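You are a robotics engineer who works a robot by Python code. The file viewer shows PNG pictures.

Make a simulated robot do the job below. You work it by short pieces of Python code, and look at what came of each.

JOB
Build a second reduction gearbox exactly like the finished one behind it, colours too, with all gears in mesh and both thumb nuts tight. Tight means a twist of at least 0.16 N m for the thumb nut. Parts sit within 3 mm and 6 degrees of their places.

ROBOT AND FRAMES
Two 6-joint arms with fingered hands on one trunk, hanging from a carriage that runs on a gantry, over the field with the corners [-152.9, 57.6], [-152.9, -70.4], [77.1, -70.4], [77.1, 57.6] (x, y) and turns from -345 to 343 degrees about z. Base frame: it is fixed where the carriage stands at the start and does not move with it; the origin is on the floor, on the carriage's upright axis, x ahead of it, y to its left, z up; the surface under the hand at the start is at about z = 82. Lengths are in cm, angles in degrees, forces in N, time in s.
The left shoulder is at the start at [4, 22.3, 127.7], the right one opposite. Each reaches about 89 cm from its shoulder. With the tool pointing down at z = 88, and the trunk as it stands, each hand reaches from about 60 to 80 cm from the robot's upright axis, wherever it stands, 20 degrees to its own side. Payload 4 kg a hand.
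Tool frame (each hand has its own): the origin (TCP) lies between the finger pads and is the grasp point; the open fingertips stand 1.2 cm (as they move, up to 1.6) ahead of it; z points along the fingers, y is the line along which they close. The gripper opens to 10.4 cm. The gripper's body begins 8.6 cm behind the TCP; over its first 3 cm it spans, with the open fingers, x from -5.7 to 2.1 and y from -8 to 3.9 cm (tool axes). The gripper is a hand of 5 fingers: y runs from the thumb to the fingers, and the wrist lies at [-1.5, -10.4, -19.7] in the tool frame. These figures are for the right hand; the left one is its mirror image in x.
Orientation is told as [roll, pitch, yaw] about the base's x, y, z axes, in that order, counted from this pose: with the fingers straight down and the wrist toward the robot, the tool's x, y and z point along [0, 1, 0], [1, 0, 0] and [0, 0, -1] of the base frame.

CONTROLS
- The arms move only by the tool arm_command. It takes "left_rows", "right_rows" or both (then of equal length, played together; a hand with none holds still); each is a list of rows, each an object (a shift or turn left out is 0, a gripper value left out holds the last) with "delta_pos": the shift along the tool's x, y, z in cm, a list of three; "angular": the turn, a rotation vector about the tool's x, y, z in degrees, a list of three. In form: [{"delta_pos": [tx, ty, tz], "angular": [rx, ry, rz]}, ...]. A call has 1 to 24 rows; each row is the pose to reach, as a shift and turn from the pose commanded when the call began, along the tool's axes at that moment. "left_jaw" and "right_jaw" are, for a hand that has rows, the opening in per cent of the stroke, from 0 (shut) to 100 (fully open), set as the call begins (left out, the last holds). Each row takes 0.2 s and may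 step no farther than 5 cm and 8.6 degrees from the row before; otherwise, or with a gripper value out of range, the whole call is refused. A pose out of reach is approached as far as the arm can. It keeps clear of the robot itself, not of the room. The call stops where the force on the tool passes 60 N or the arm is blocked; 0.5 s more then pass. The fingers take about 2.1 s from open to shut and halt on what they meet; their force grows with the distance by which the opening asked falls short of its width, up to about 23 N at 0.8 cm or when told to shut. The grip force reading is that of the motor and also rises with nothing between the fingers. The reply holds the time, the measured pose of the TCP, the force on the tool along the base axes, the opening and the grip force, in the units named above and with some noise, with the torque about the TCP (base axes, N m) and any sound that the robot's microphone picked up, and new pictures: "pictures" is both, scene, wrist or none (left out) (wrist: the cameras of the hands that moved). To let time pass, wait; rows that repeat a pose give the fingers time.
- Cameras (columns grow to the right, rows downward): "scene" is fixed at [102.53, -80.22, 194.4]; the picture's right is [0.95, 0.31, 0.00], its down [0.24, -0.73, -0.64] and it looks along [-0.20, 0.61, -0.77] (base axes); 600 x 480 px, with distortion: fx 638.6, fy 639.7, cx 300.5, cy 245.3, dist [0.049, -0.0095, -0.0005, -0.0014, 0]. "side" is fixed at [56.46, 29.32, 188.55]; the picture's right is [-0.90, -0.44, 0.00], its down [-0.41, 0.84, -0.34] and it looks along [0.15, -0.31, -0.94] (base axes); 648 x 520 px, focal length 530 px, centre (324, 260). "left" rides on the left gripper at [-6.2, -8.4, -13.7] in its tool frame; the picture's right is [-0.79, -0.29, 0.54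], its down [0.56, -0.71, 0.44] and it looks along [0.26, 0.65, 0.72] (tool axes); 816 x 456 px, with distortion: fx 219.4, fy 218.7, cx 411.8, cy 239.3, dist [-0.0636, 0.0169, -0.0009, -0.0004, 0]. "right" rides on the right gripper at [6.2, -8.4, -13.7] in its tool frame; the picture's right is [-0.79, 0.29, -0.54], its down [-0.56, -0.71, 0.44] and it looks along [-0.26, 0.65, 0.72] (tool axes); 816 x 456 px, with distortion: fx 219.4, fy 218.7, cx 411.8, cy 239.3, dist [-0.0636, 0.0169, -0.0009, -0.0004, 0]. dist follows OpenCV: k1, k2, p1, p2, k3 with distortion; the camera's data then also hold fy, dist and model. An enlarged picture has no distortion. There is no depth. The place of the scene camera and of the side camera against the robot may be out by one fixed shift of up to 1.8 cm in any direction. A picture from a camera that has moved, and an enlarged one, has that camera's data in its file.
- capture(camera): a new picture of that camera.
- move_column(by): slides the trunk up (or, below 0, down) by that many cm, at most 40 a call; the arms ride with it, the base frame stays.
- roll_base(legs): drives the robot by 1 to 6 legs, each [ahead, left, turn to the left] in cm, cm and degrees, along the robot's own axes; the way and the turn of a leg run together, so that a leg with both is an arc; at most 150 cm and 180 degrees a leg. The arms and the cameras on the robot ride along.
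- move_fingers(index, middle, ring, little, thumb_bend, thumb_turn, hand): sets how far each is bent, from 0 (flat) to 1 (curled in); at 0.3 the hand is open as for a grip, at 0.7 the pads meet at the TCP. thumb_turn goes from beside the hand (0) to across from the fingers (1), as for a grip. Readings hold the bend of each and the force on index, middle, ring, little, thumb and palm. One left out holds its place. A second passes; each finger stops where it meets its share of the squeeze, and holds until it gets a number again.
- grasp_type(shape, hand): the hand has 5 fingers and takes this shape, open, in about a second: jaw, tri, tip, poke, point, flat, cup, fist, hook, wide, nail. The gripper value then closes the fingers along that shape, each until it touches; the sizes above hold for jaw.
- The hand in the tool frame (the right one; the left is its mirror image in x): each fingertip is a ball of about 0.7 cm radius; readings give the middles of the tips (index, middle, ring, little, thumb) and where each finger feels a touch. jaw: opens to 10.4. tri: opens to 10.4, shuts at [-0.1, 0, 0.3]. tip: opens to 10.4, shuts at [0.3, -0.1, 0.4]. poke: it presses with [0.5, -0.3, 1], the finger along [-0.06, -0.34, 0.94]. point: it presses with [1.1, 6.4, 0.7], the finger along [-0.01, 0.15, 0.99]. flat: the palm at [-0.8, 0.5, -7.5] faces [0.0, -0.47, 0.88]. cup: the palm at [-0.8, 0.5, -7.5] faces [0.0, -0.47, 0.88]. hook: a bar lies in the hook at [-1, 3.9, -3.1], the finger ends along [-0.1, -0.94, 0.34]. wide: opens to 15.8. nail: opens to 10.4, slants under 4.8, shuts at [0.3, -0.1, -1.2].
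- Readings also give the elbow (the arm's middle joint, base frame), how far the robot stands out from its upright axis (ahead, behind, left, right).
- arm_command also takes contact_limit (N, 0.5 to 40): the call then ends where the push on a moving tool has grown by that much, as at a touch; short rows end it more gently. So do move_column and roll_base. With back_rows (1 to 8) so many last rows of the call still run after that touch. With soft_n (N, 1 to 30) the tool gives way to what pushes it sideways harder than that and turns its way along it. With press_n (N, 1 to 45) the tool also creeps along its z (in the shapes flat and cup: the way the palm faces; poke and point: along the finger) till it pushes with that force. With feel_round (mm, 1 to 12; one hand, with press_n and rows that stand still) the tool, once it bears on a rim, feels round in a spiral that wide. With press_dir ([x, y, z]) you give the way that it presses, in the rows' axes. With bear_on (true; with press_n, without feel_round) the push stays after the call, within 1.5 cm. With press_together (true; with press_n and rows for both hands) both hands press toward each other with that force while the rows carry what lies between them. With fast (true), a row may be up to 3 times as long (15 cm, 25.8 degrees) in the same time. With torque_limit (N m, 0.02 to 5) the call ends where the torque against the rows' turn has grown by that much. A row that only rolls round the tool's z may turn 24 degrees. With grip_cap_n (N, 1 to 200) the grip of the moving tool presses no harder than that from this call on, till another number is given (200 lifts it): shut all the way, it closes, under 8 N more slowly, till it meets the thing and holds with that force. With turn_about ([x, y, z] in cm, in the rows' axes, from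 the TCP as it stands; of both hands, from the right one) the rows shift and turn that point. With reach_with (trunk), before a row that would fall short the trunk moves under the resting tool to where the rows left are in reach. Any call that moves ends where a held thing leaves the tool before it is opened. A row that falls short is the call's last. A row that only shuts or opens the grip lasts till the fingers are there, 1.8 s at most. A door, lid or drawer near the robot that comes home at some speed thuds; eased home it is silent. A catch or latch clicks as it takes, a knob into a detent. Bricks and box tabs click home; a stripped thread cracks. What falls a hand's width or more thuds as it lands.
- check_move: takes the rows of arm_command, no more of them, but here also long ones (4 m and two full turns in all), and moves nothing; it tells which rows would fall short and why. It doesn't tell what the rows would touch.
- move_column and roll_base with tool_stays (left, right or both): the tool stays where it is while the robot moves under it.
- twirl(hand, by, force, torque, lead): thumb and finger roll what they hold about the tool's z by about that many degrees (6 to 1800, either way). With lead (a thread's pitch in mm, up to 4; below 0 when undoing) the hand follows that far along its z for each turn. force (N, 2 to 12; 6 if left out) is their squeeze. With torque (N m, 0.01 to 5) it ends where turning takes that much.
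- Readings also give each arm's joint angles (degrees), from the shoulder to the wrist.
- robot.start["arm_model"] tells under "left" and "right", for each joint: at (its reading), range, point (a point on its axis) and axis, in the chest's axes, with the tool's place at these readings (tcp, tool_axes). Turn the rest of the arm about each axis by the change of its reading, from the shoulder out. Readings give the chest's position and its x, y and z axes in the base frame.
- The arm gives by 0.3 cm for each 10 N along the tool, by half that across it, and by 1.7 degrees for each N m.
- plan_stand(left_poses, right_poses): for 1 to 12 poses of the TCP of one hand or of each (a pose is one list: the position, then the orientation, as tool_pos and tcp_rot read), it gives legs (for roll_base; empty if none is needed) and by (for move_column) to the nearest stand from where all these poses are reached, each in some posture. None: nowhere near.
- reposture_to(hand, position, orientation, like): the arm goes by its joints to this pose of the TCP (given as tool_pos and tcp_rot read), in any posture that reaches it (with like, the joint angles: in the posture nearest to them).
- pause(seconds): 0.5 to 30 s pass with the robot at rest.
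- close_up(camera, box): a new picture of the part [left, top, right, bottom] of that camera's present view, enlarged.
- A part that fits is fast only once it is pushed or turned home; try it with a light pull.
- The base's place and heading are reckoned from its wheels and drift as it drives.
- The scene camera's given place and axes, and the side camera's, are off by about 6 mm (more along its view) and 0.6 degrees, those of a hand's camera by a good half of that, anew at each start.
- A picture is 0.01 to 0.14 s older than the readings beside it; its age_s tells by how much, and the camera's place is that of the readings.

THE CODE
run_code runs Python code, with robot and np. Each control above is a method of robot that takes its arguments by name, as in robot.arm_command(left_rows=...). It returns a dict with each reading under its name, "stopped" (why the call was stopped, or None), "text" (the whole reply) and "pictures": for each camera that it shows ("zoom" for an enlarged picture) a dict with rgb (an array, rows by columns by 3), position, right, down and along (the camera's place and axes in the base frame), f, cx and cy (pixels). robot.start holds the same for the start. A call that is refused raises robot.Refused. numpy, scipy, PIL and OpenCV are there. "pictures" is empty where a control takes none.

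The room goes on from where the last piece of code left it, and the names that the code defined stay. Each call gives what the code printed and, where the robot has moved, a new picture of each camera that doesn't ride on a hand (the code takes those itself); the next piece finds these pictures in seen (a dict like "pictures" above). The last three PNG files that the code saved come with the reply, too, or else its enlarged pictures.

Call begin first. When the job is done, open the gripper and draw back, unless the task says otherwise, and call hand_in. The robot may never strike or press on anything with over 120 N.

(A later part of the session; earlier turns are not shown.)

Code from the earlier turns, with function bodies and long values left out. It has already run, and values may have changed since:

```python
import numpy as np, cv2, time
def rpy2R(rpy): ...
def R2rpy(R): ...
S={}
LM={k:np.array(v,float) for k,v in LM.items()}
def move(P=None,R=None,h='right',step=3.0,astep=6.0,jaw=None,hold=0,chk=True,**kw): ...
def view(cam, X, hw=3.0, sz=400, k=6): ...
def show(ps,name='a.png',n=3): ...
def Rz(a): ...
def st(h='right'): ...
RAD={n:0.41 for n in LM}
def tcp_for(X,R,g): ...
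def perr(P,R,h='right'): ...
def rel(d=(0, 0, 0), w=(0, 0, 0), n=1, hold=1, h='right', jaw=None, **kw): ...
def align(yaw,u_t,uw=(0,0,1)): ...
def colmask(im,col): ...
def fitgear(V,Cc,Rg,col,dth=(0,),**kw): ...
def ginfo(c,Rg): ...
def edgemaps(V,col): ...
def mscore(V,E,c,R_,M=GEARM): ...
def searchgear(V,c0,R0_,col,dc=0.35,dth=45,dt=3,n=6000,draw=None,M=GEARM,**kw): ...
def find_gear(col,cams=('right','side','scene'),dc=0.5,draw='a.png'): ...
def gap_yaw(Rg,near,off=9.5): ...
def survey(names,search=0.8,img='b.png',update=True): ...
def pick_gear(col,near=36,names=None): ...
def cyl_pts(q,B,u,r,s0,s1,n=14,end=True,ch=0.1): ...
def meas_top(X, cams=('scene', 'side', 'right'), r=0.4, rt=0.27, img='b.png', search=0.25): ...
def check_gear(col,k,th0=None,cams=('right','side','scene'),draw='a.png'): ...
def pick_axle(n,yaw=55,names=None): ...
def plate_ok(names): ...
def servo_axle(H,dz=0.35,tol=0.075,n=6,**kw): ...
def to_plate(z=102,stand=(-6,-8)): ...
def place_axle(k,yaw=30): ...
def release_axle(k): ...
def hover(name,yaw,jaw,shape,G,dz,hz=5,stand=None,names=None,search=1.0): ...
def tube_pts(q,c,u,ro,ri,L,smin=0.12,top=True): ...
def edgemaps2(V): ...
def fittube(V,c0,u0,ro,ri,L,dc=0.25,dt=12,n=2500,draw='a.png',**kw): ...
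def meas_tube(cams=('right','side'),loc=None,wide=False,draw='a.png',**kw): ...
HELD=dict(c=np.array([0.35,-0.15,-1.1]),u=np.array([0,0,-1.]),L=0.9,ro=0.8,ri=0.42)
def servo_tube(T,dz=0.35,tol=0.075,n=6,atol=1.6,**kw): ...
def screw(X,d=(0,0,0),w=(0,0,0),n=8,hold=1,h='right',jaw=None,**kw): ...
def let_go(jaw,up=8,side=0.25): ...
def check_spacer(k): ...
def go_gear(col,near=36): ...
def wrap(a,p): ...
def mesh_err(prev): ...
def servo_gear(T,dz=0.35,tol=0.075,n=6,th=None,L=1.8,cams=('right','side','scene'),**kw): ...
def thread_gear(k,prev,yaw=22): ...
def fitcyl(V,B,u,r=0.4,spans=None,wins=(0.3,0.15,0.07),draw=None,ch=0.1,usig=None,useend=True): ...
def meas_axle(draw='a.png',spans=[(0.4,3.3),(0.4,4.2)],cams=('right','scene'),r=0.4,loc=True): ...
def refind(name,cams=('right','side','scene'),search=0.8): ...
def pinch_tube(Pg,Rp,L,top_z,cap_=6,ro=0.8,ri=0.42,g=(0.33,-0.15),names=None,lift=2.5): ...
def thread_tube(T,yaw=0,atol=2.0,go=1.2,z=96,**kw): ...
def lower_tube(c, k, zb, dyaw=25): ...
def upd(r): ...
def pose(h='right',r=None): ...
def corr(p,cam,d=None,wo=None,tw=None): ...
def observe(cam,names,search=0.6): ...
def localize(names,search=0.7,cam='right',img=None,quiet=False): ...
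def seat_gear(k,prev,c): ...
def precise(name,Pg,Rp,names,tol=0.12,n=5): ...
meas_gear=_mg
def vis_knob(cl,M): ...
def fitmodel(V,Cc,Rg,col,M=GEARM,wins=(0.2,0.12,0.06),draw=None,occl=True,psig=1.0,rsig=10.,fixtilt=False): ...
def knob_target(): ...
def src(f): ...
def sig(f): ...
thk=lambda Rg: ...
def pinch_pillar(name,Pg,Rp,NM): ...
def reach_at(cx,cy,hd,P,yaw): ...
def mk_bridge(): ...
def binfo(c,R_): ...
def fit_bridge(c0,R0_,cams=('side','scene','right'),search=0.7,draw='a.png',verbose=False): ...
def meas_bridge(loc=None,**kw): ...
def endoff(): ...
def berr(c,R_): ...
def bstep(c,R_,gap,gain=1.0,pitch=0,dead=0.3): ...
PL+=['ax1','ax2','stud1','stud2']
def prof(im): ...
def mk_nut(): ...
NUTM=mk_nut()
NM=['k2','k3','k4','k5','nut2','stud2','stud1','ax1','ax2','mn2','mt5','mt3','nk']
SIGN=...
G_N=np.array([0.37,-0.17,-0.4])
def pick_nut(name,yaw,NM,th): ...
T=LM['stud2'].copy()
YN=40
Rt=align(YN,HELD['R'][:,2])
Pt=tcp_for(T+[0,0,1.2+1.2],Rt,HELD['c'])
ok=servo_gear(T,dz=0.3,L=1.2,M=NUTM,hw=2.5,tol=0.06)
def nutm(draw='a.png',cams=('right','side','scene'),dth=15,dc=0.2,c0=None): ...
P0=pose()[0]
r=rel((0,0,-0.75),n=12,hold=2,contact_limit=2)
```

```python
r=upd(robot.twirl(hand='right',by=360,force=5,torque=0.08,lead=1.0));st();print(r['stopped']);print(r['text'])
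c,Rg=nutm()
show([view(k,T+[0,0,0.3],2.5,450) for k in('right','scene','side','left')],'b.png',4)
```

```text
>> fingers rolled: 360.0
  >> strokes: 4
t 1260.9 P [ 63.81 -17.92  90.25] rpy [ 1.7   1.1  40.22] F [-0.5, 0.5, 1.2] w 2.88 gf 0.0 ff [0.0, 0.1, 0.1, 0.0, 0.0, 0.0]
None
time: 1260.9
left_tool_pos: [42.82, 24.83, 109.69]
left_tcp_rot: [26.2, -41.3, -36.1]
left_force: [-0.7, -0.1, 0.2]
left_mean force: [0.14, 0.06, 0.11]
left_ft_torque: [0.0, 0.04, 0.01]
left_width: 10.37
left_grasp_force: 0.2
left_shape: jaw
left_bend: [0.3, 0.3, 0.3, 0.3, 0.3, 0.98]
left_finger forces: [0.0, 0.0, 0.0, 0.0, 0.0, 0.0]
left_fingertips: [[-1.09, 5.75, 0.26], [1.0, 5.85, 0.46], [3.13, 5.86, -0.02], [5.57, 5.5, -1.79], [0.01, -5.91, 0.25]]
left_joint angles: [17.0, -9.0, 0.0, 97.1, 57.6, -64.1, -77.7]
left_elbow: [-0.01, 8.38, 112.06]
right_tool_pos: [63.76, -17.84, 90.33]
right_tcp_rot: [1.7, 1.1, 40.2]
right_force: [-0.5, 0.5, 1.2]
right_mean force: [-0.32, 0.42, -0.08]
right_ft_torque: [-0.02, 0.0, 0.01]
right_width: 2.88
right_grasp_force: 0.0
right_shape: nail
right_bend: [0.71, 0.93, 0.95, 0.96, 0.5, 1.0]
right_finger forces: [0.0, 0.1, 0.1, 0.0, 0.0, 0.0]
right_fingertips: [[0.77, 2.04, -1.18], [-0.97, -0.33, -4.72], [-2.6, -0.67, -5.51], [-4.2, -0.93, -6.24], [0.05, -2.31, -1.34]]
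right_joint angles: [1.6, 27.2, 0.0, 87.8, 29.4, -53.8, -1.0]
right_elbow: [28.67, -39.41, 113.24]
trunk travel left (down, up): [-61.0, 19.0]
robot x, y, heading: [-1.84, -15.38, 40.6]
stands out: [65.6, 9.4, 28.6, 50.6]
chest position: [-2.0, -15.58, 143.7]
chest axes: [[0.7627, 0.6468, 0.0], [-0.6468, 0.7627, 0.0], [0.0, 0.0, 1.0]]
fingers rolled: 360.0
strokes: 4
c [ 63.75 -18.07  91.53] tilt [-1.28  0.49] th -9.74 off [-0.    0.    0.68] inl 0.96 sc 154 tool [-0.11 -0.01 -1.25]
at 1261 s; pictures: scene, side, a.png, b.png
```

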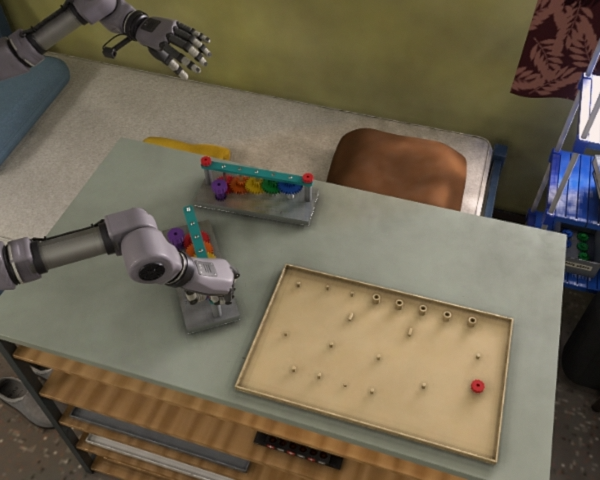

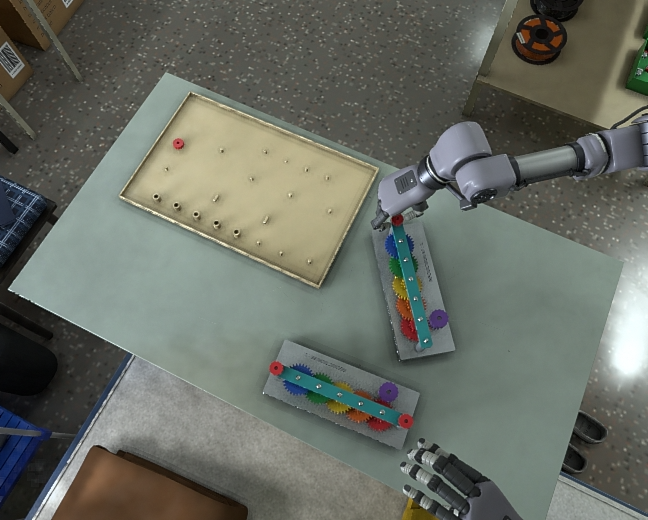

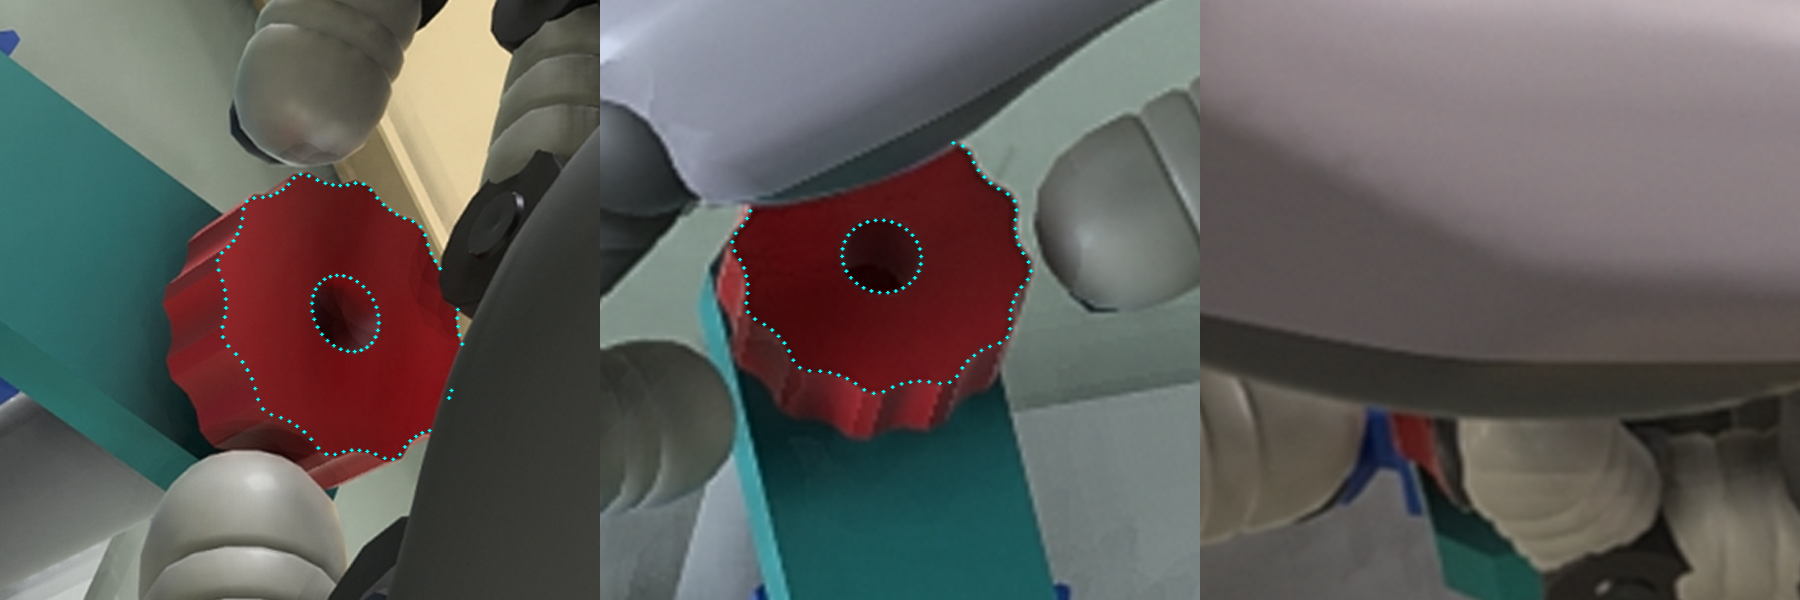

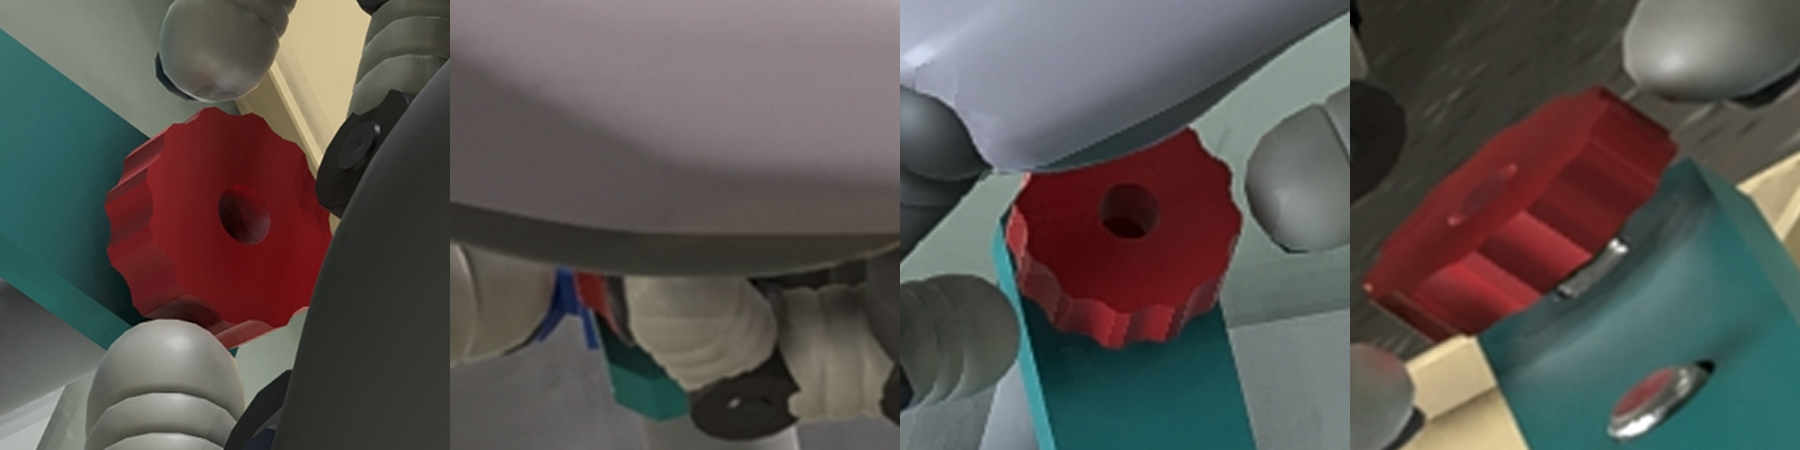

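```python
G_TW=np.array([0.3,-0.13,-1.5])
def recentre(c,yaw,n=3):
    Rp=rpy2R([0,0,yaw]);Pg=tcp_for([T[0],T[1],c[2]],Rp,G_TW)
    for i in range(n):
        e,w=perr(Pg,Rp)
        if np.hypot(*e[:2])<0.12 and abs(e[2])<0.12 and np.linalg.norm(w)<1.5: break
        rel(e*0.85,w if np.linalg.norm(w)>1 else (0,0,0),n=max(2,int(np.linalg.norm(w)/3)),hold=2,contact_limit=4);localize(PL,quiet=True,search=0.55)
    print('   centred',perr(Pg,Rp)[0])
def tw(by,force,torque,lead=1.0):
    r=upd(robot.twirl(hand='right',by=by,force=force,torque=torque,lead=lead));st();print(r['stopped'],'|',r['text'].split('chest axes')[1].split('\n',1)[1].replace('\n',' ; '));return r
for i in range(2):
    recentre(c,32)
    r=tw(360,5,0.08)
    c,Rg=nutm(c0=[T[0],T[1],c[2]-0.08],dc=0.12)
    if r['stopped']: break
show([view(k,T+[0,0,0.3],2.5,450) for k in('right','scene','side','left')],'b.png',4)
```

```text
centred [-0.02  0.02 -0.16]
  >> fingers rolled: 360.0
  >> strokes: 4
t 1294.0 P [ 63.69 -17.92  90.13] rpy [ 0.3  -0.3  31.54] F [-0.4, 1.1, 0.4] w 2.91 gf 0.0 ff [0.0, 0.1, 0.0, 0.0, 0.0, 0.0]
None | fingers rolled: 360.0 ; strokes: 4
c [ 63.75 -18.06  91.46] tilt [-1.28  0.84] th -5.55 off [-0.    0.01  0.61] inl 0.98 sc 150 tool [-0.25 -0.1  -1.52]
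   centred [-0.05  0.1  -0.04]
  >> fingers rolled: 360.0
  >> strokes: 6
t 1334.5 P [ 63.91 -18.11  90.1 ] rpy [  0.1   -0.5  -17.67] F [-0.1, 0.4, 0.1] w 2.88 gf 0.1 ff [0.0, 0.1, 0.0, 0.0, 0.0, 0.1]
None | fingers rolled: 360.0 ; strokes: 6
c [ 63.75 -18.05  91.4 ] tilt [-0.71  1.07] th -59.00 off [-0.    0.02  0.56] inl 0.97 sc 193 tool [-0.05 -0.23 -1.36]
at 1335 s; pictures: scene, side, a.png, b.png
```

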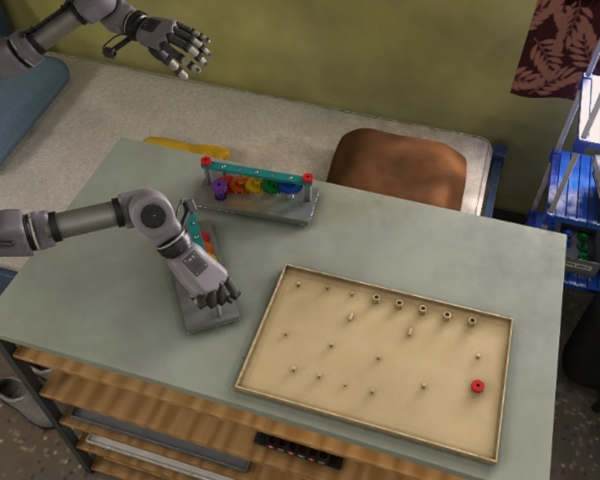

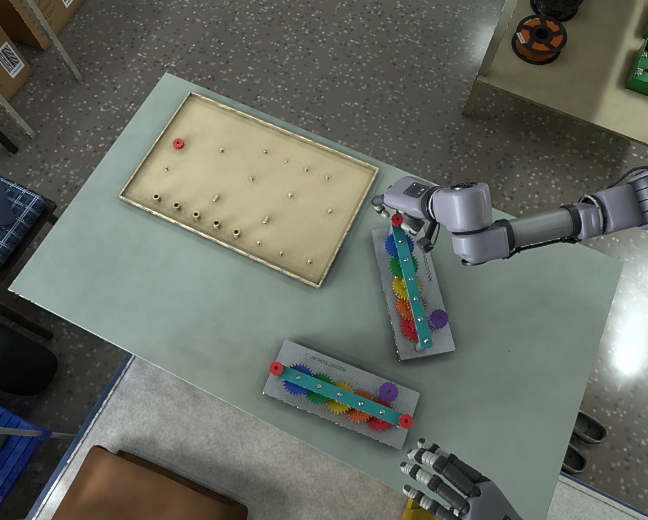

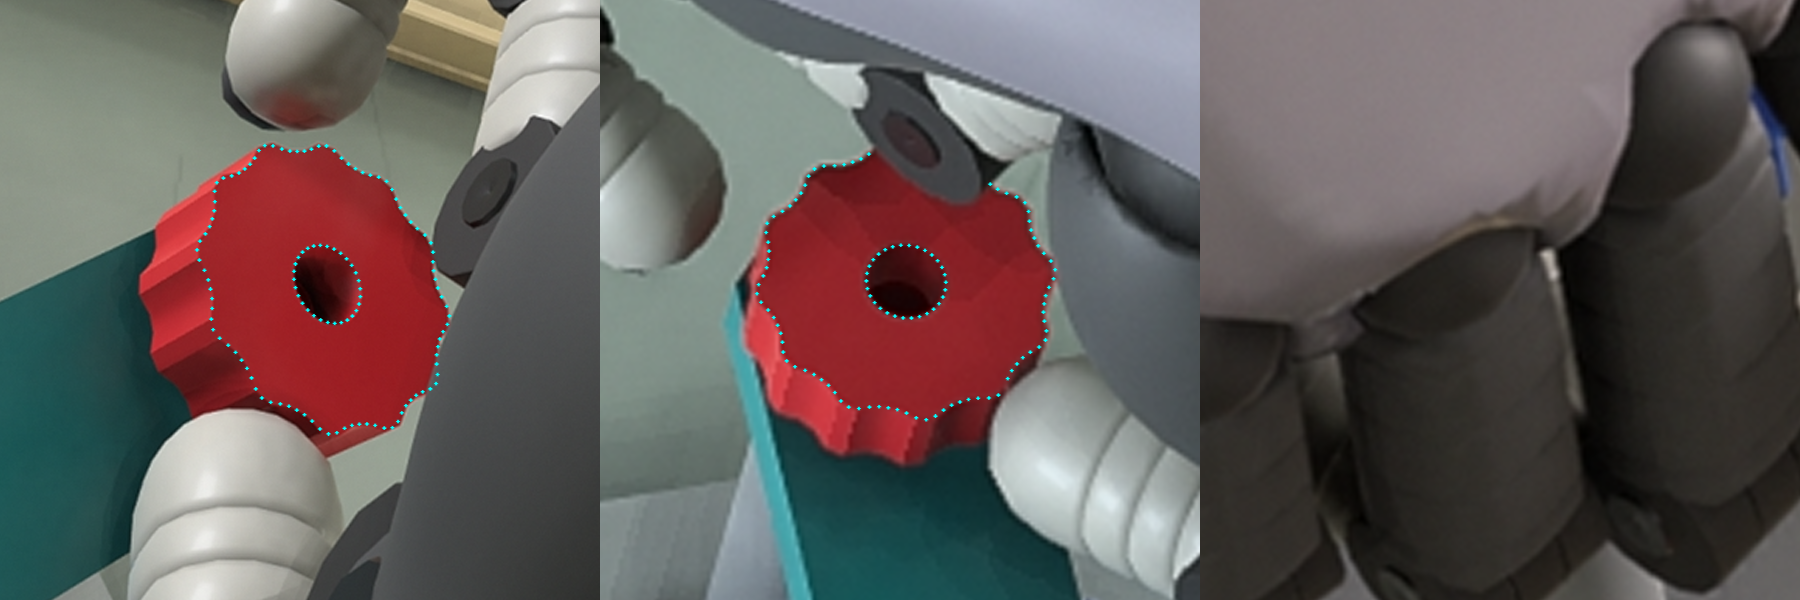

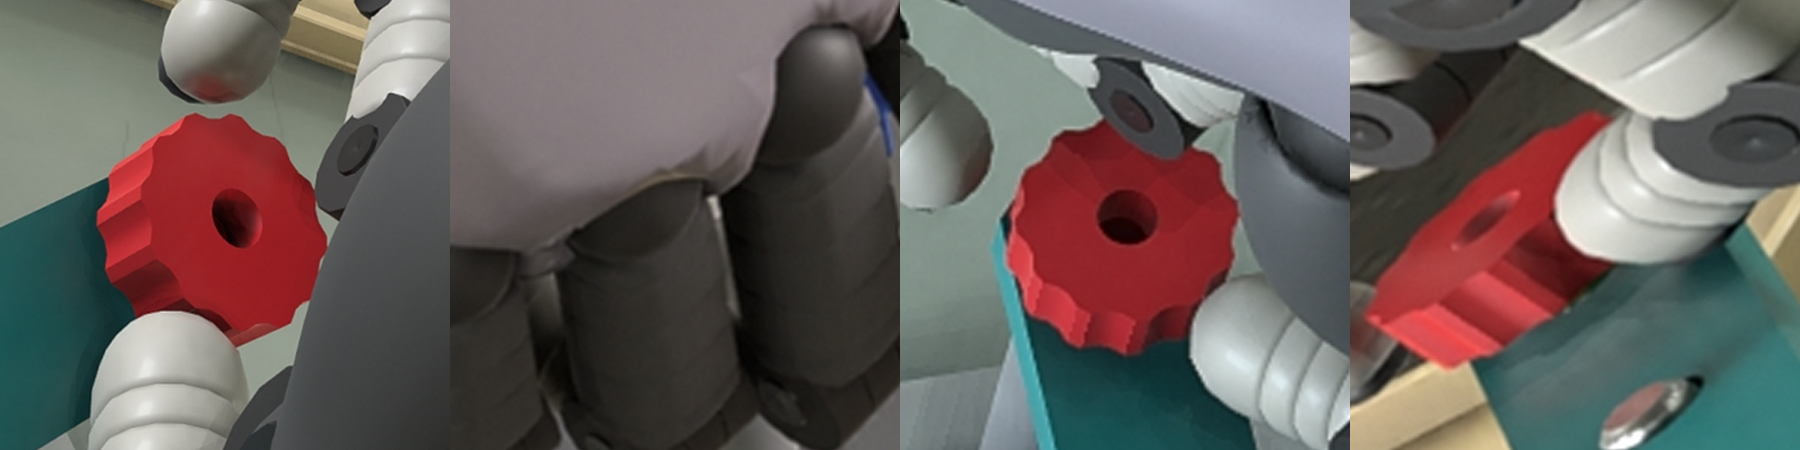

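```python
G_TW=np.array([0.1,-0.13,-1.5])
rel(jaw=36,hold=3)
recentre(c,36)
r=tw(360,6,0.08)
c,Rg=nutm(c0=[T[0],T[1],c[2]-0.07],dc=0.12)
plate_ok(['stud1','nk','ax1'])
show([view(k,T+[0,0,0.3],2.5,450) for k in('right','scene','side','left')],'b.png',4)
```

```text
centred [ 0.04 -0.03  0.08]
STOPPED: the grip shut on nothing
  >> fingers rolled: 40.0
  >> strokes: 1
t 1351.9 P [ 63.72 -17.83  89.87] rpy [-0.1  -0.1  55.68] F [2.7, 2.6, -0.8] w 2.25 gf 6.1 ff [6.1, 0.1, 0.0, 0.0, 3.0, 0.1]
the grip shut on nothing | fingers rolled: 40.0 ; strokes: 1 ; stopped: the grip shut on nothing
c [ 63.75 -18.06  91.38] tilt [-0.83 -0.79] th 22.42 off [0.   0.01 0.54] inl 0.93 sc 125 tool [-0.09  0.06 -1.54]
plate check [[0.0, 0.0, 0.0], [-0.01, 0.01, 0.0], [-0.01, -0.03, 0.0]]
at 1370 s; pictures: scene, side, a.png, b.png
```

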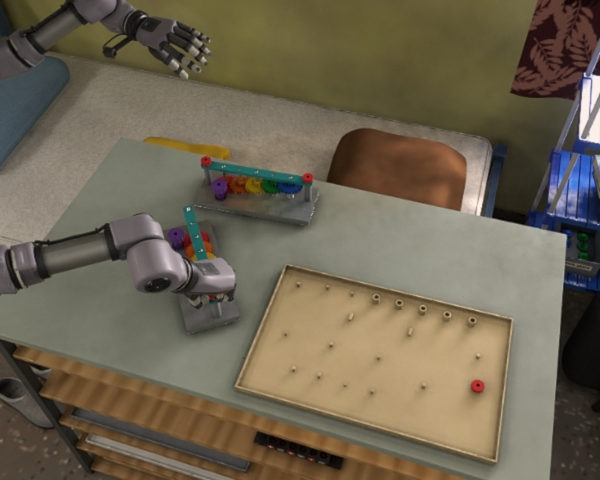

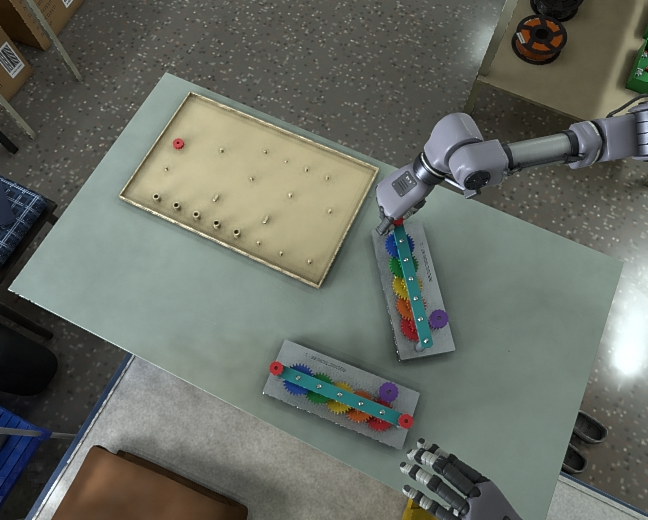

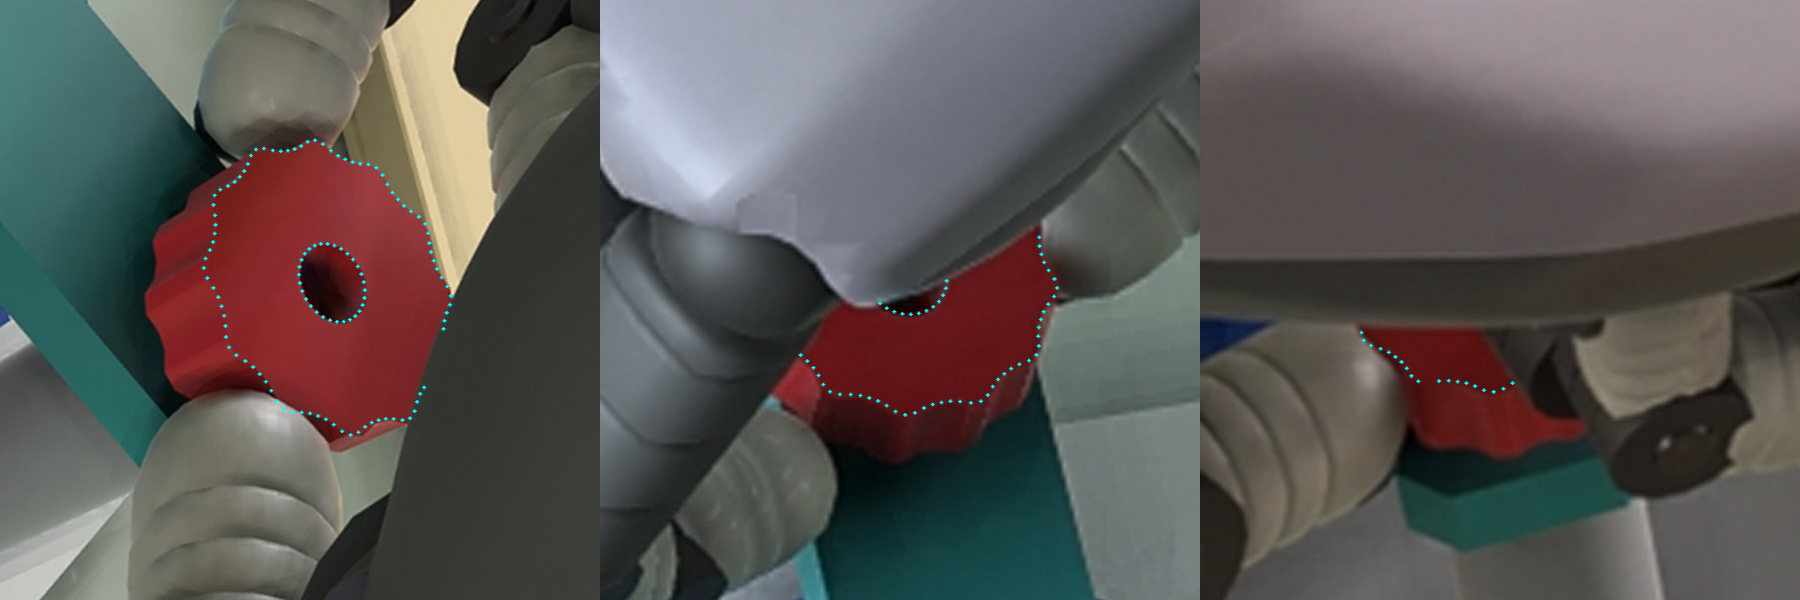

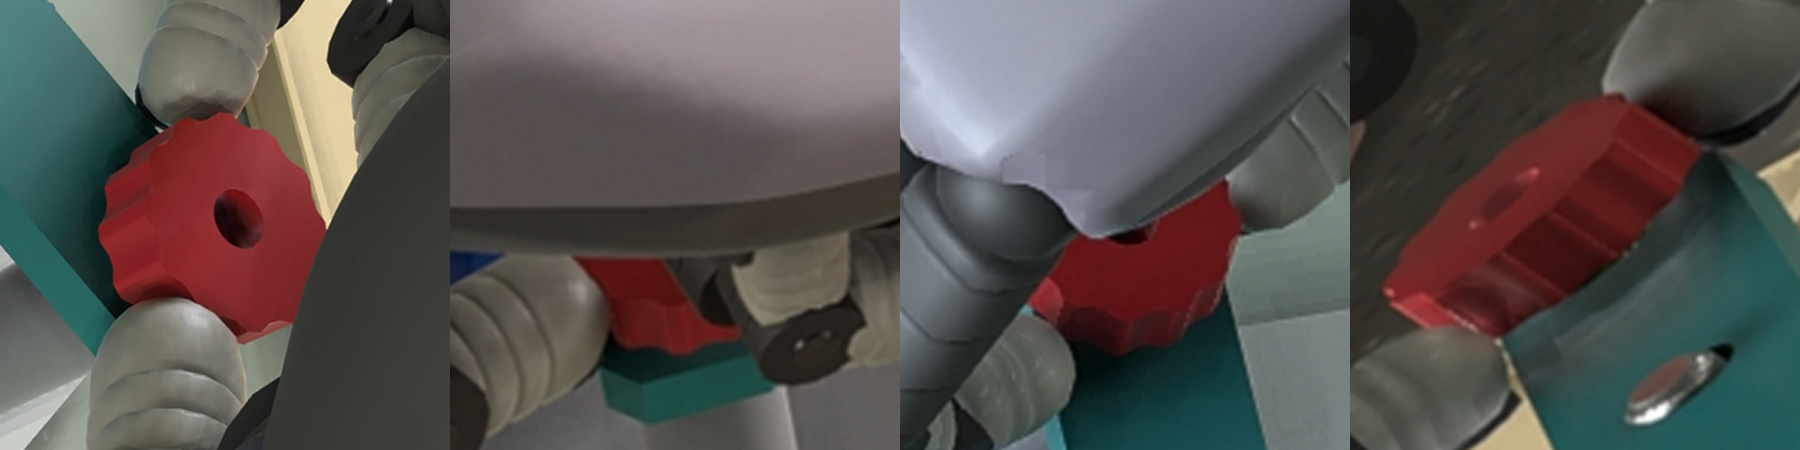

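```python
def tq():
    P,R=pose();F=np.array(S.get('right_mean force',S['right_force']));M=np.array(S['right_ft_torque']);d=(P-T)/100
    return M[2]+d[0]*F[1]-d[1]*F[0]
G_TW=np.array([0.36,-0.16,-1.3])
def regrip(c,yaw,cap_):
    rel(jaw=36,hold=4)
    P,R=pose();dy=wrap(yaw-R2rpy(R)[2],360)
    if abs(dy)>3:
        r=screw(P+R@G_TW,(0,0,0),(0,0,dy),n=max(2,int(abs(dy)/7)+1),hold=1,contact_limit=4)
    localize(PL,quiet=True,search=0.55);recentre(c,yaw)
    t0=tq();rel(jaw=0,hold=8,grip_cap_n=cap_);st();print('   tq open %.3f shut %.3f'%(t0,tq()),S['right_touch'][0],S['right_touch'][4])
def stroke(deg,tl,n=None):
    y0=R2rpy(pose()[1])[2]
    r=screw(T,(0,0,-0.1*deg/360),(0,0,-deg),n=n or min(22,int(deg/5)),hold=1,torque_limit=tl);st()
    print('   turned %.1f tq %.3f'%(y0-R2rpy(pose()[1])[2],tq()),r['stopped'],[l for l in r['text'].split('\n') if 'sound' in l or 'heard' in l]);return r
regrip(c,80,8)
r=stroke(110,0.08)
c,Rg=nutm(c0=[T[0],T[1],c[2]-0.03],dc=0.1)
show([view(k,T+[0,0,0.3],2.5,450) for k in('right','scene','side','left')],'b.png',4)
```

```text
centred [-0.07 -0.01  0.02]
t 1381.0 P [ 64.19 -17.96  90.04] rpy [ 0.1   0.1  79.89] F [-0.1, 0.3, 0.8] w 1.94 gf 7.5 ff [7.0, 0.0, 0.0, 0.0, 6.9, 0.1]
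   tq open 0.039 shut -0.020 [0.63, 0.98, -1.17] [0.23, -1.34, -1.41]
t 1386.0 P [ 63.99 -18.56  89.97] rpy [  0.4    0.   -30.01] F [1.6, -0.6, 0.3] w 1.87 gf 7.4 ff [7.5, 0.0, 0.1, 0.0, 6.8, 0.1]
   turned 109.9 tq 0.026 None []
c [ 63.76 -18.05  91.35] tilt [-0.38  0.94] th -54.67 off [0.01 0.03 0.51] inl 0.95 sc 160 tool [ 0.26 -0.23 -1.39]
at 1386 s; pictures: scene, side, a.png, b.png
```

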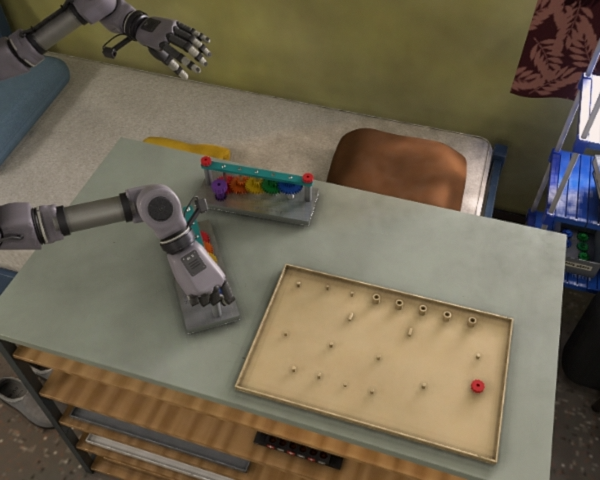

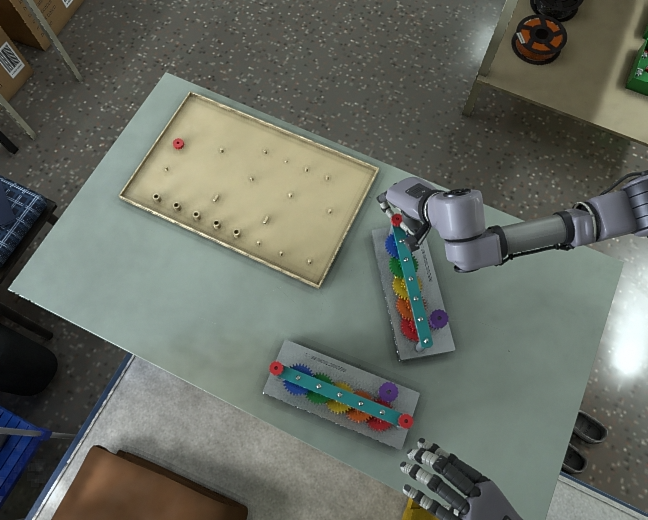

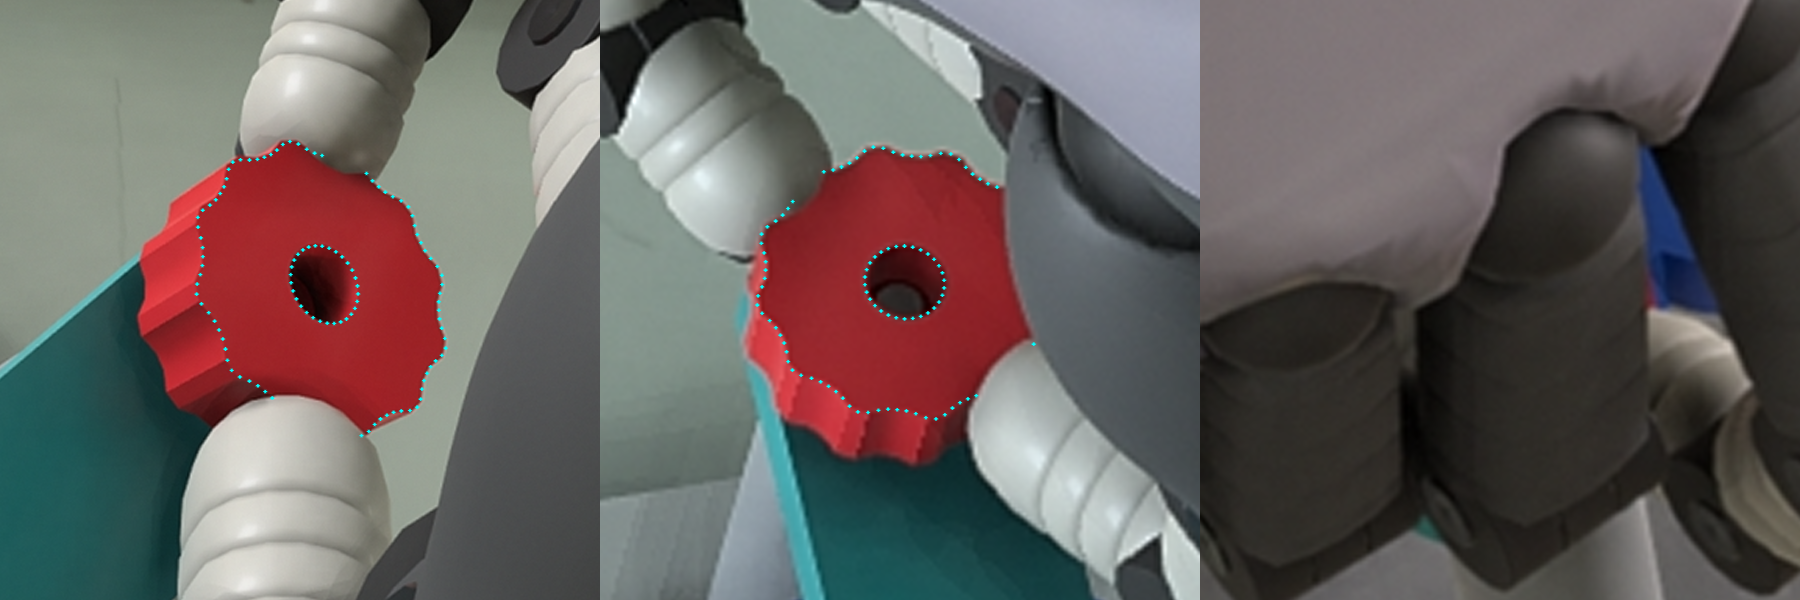

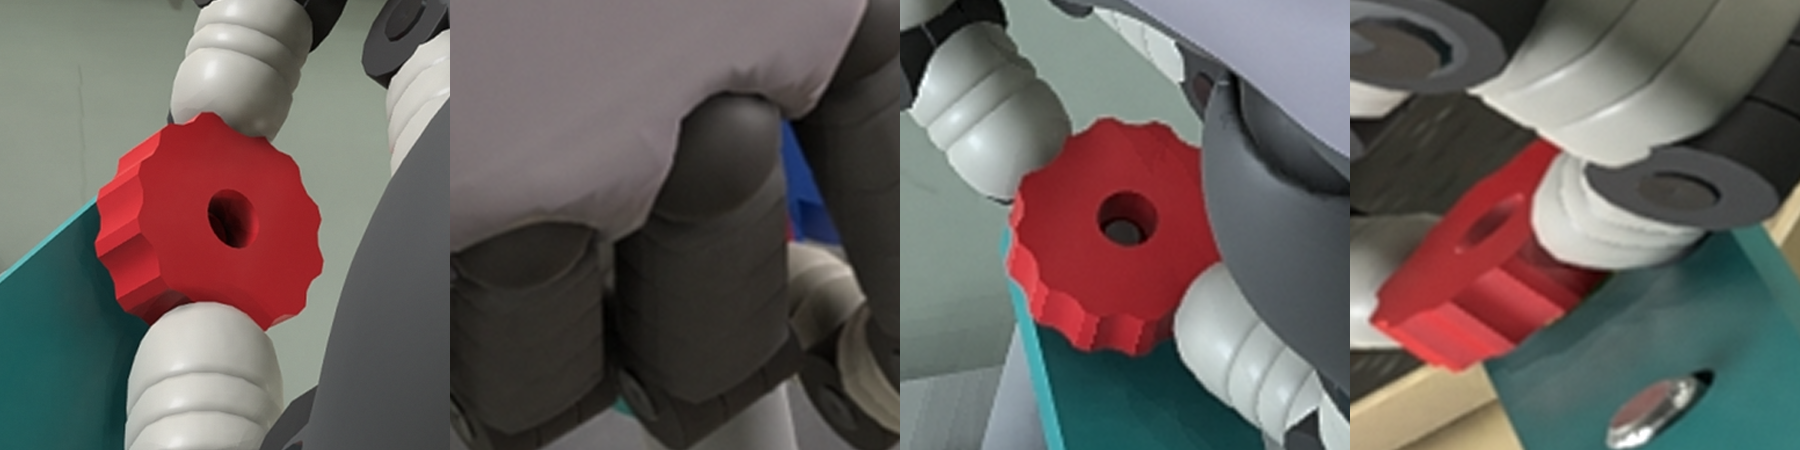

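```python
for i in range(4):
    regrip(c,80,8)
    r=stroke(110,0.08)
    c,Rg=nutm(c0=[T[0],T[1],c[2]-0.03],dc=0.1)
    if r['stopped'] or tq()>0.07: break
print(r['text'][-300:])
show([view(k,T+[0,0,0.3],2.5,450) for k in('right','scene','side','left')],'b.png',4)
```

```text
centred [ 0.03 -0.05 -0.1 ]
t 1397.8 P [ 64.01 -18.    90.09] rpy [ 0.6  -0.3  79.79] F [-0.1, 1.0, 0.8] w 1.87 gf 8.0 ff [7.8, 0.0, 0.0, 0.0, 6.3, 0.0]
   tq open -0.020 shut -0.037 [0.65, 0.93, -1.23] [0.19, -1.46, -1.37]
t 1402.8 P [ 63.78 -18.48  90.1 ] rpy [  0.6   -0.4  -30.01] F [-1.2, -2.2, 0.3] w 1.8 gf 7.7 ff [6.4, 0.0, 0.0, 0.2, 6.9, 0.0]
   turned 109.8 tq -0.006 None []
c [ 63.75 -18.05  91.32] tilt [-0.35  1.11] th -65.82 off [0.01 0.03 0.48] inl 0.98 sc 160 tool [ 0.21 -0.16 -1.29]
   centred [-0.09  0.14  0.04]
t 1414.4 P [ 64.22 -18.09  89.96] rpy [ 0.3  -0.6  79.87] F [0.9, 0.9, 0.2] w 1.76 gf 7.4 ff [8.3, 0.0, 0.1, 0.0, 7.6, 0.1]
   tq open 0.019 shut 0.003 [0.59, 0.86, -1.16] [0.21, -1.51, -1.33]
t 1419.2 P [ 63.57 -18.64  90.12] rpy [  0.3   -0.7  -30.43] F [4.3, -1.6, 1.1] w 1.76 gf 8.0 ff [9.9, 0.0, 0.0, 0.0, 5.4, 0.0]
   turned 110.3 tq 0.047 None []
c [ 63.76 -18.07  91.24] tilt [-0.4   1.16] th -53.40 off [0.01 0.   0.4 ] inl 0.96 sc 167 tool [ 0.2  -0.03 -1.1 ]
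   centred [ 0.11  0.01 -0.01]
t 1430.5 P [ 63.97 -17.93  89.94] rpy [ 0.1 -0.3 79.6] F [-1.5, -0.4, 0.4] w 1.95 gf 4.3 ff [3.9, 0.0, 0.1, 0.0, 4.9, 0.0]
   tq open -0.010 shut 0.010 [0.53, 1.02, -1.18] [-0.05, -1.55, -1.24]
STOPPED: stopped in row 19 (right hand): the torque grew by the amount asked; the commanded pose is now the measured on
t 1436.0 P [ 63.78 -18.41  90.04] rpy [ 0.5 -0.5 -9.7] F [-0.1, -1.2, 1.2] w 1.81 gf 8.1 ff [8.0, 0.1, 0.0, 0.1, 8.4, 0.0]
   turned 89.3 tq 0.019 stopped in row 19 (right hand): the torque grew by the amount asked; the commanded pose is now the measured one []
c [ 63.74 -18.06  91.25] tilt [-0.09  1.3 ] th -40.17 off [-0.    0.01  0.41] inl 0.93 sc 172 tool [ 0.17 -0.04 -1.2 ]
[-1.84, -15.38, 40.6]
stands out: [65.6, 9.4, 28.6, 50.3]
chest position: [-2.06, -15.63, 143.78]
chest axes: [[0.7626, 0.6468, -0.0002], [-0.6468, 0.7626, -0.0001], [0.0001, 0.0002, 1.0]]
stopped in row 19 (right hand): the torque grew by the amount asked; the commanded pose is now the measured one
at 1436 s; pictures: scene, side, a.png, b.png
```

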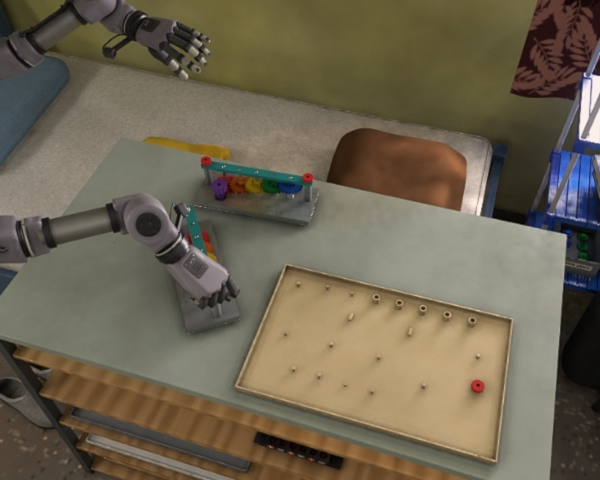

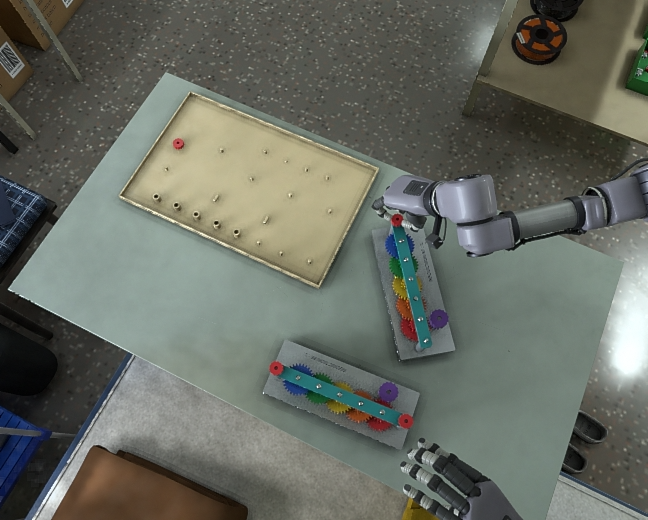

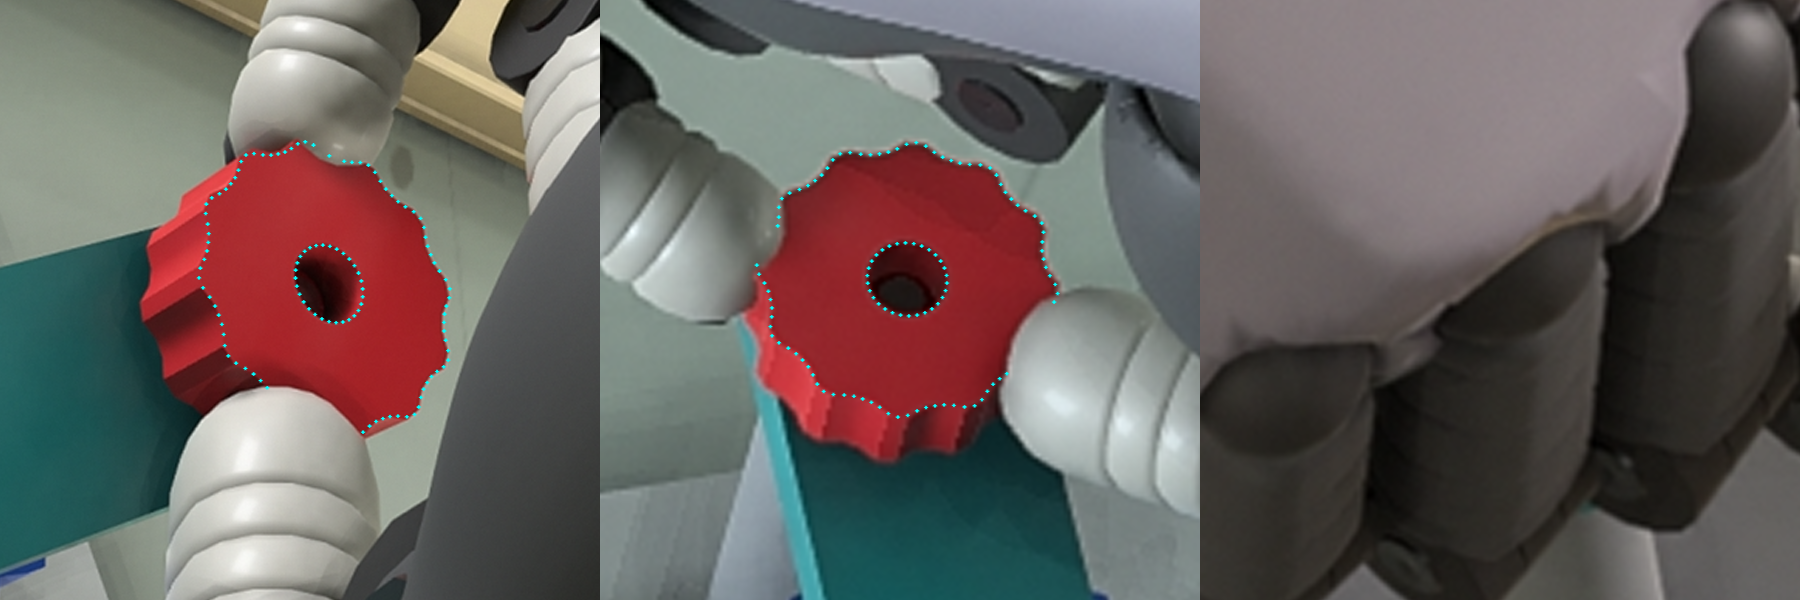

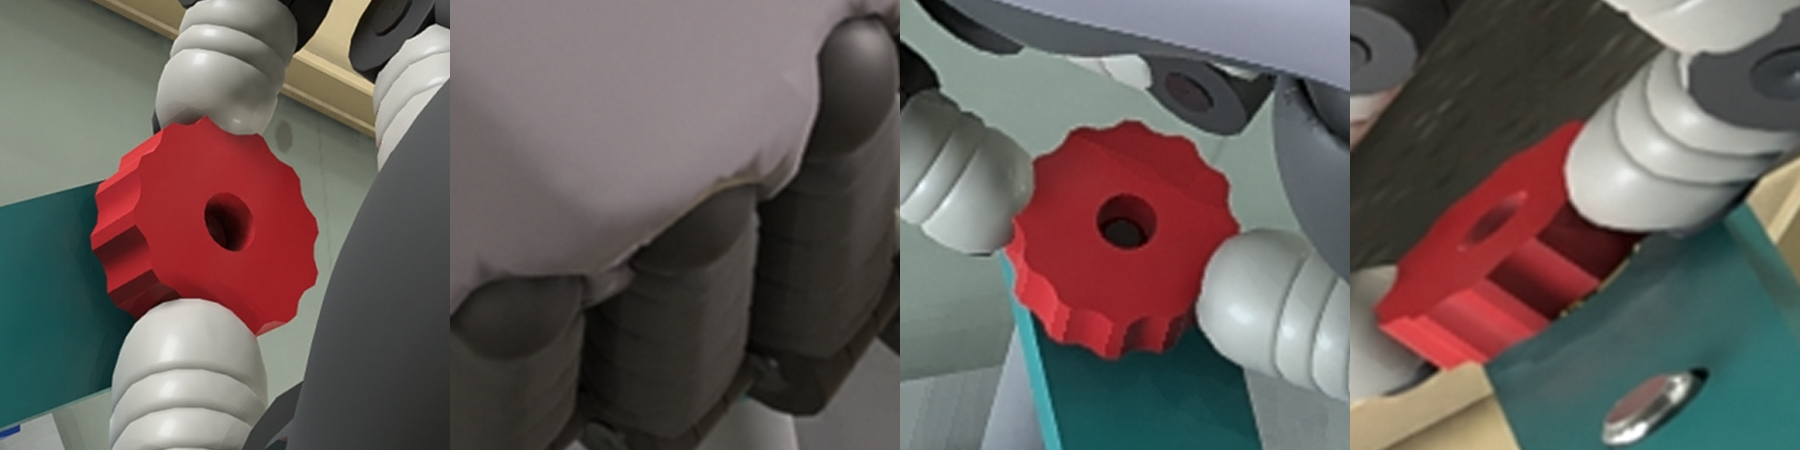

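```python
def tqm(n=8):
    v=[];F=[]
    for i in range(n):
        r=robot.capture(camera='left');M=np.array(r['right_ft_torque']);f=np.array(r['right_force']);d=(pose()[0]-T)/100
        v.append(M[2]+d[0]*f[1]-d[1]*f[0]);F.append(f)
    return np.mean(v),np.std(v),np.mean(F,0)
def nut_angle(th0,draw=None):
    c0=np.array([T[0],T[1],91.25]);V=[view('side',c0-[0,0,0.4],2.5,600)]
    best=None
    for d in np.arange(-15,15,1.5):
        s=mscore(V,E_,c0,Rz(th0+d),NUTM) if (E_:=edgemaps(V,'red') if best is None else E_) else 0
        if best is None or s>best[0]: best=(s,th0+d)
    c,Rg,inl,nin=fitmodel(V,c0,Rz(best[1]),'red',M=NUTM,wins=(0.07,0.05),draw=draw,fixtilt=True,psig=0.05)
    return np.degrees(np.arctan2(Rg[1,0],Rg[0,0]))
G_TW=np.array([0.33,-0.14,-1.45])
rel(jaw=36,hold=4);print('open',tqm(12));th=nut_angle(-40);print(th)
regrip(c,45,18)
print('shut',tqm(12),nut_angle(th,'a.png'))
```

```text
Traceback (most recent call last):
  File "code134", line 17, in <module>
    rel(jaw=36,hold=4);print('open',tqm(12));th=nut_angle(-40);print(th)
                                    ~~~^^^^
  File "code134", line 5, in tqm
    r=robot.capture(camera='left');M=np.array(r['right_ft_torque']);f=np.array(r['right_force']);d=(pose()[0]-T)/100
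                                              ~^^^^^^^^^^^^^^^^^^^
KeyError: 'right_ft_torque'
at 1438 s; pictures: scene, side
```

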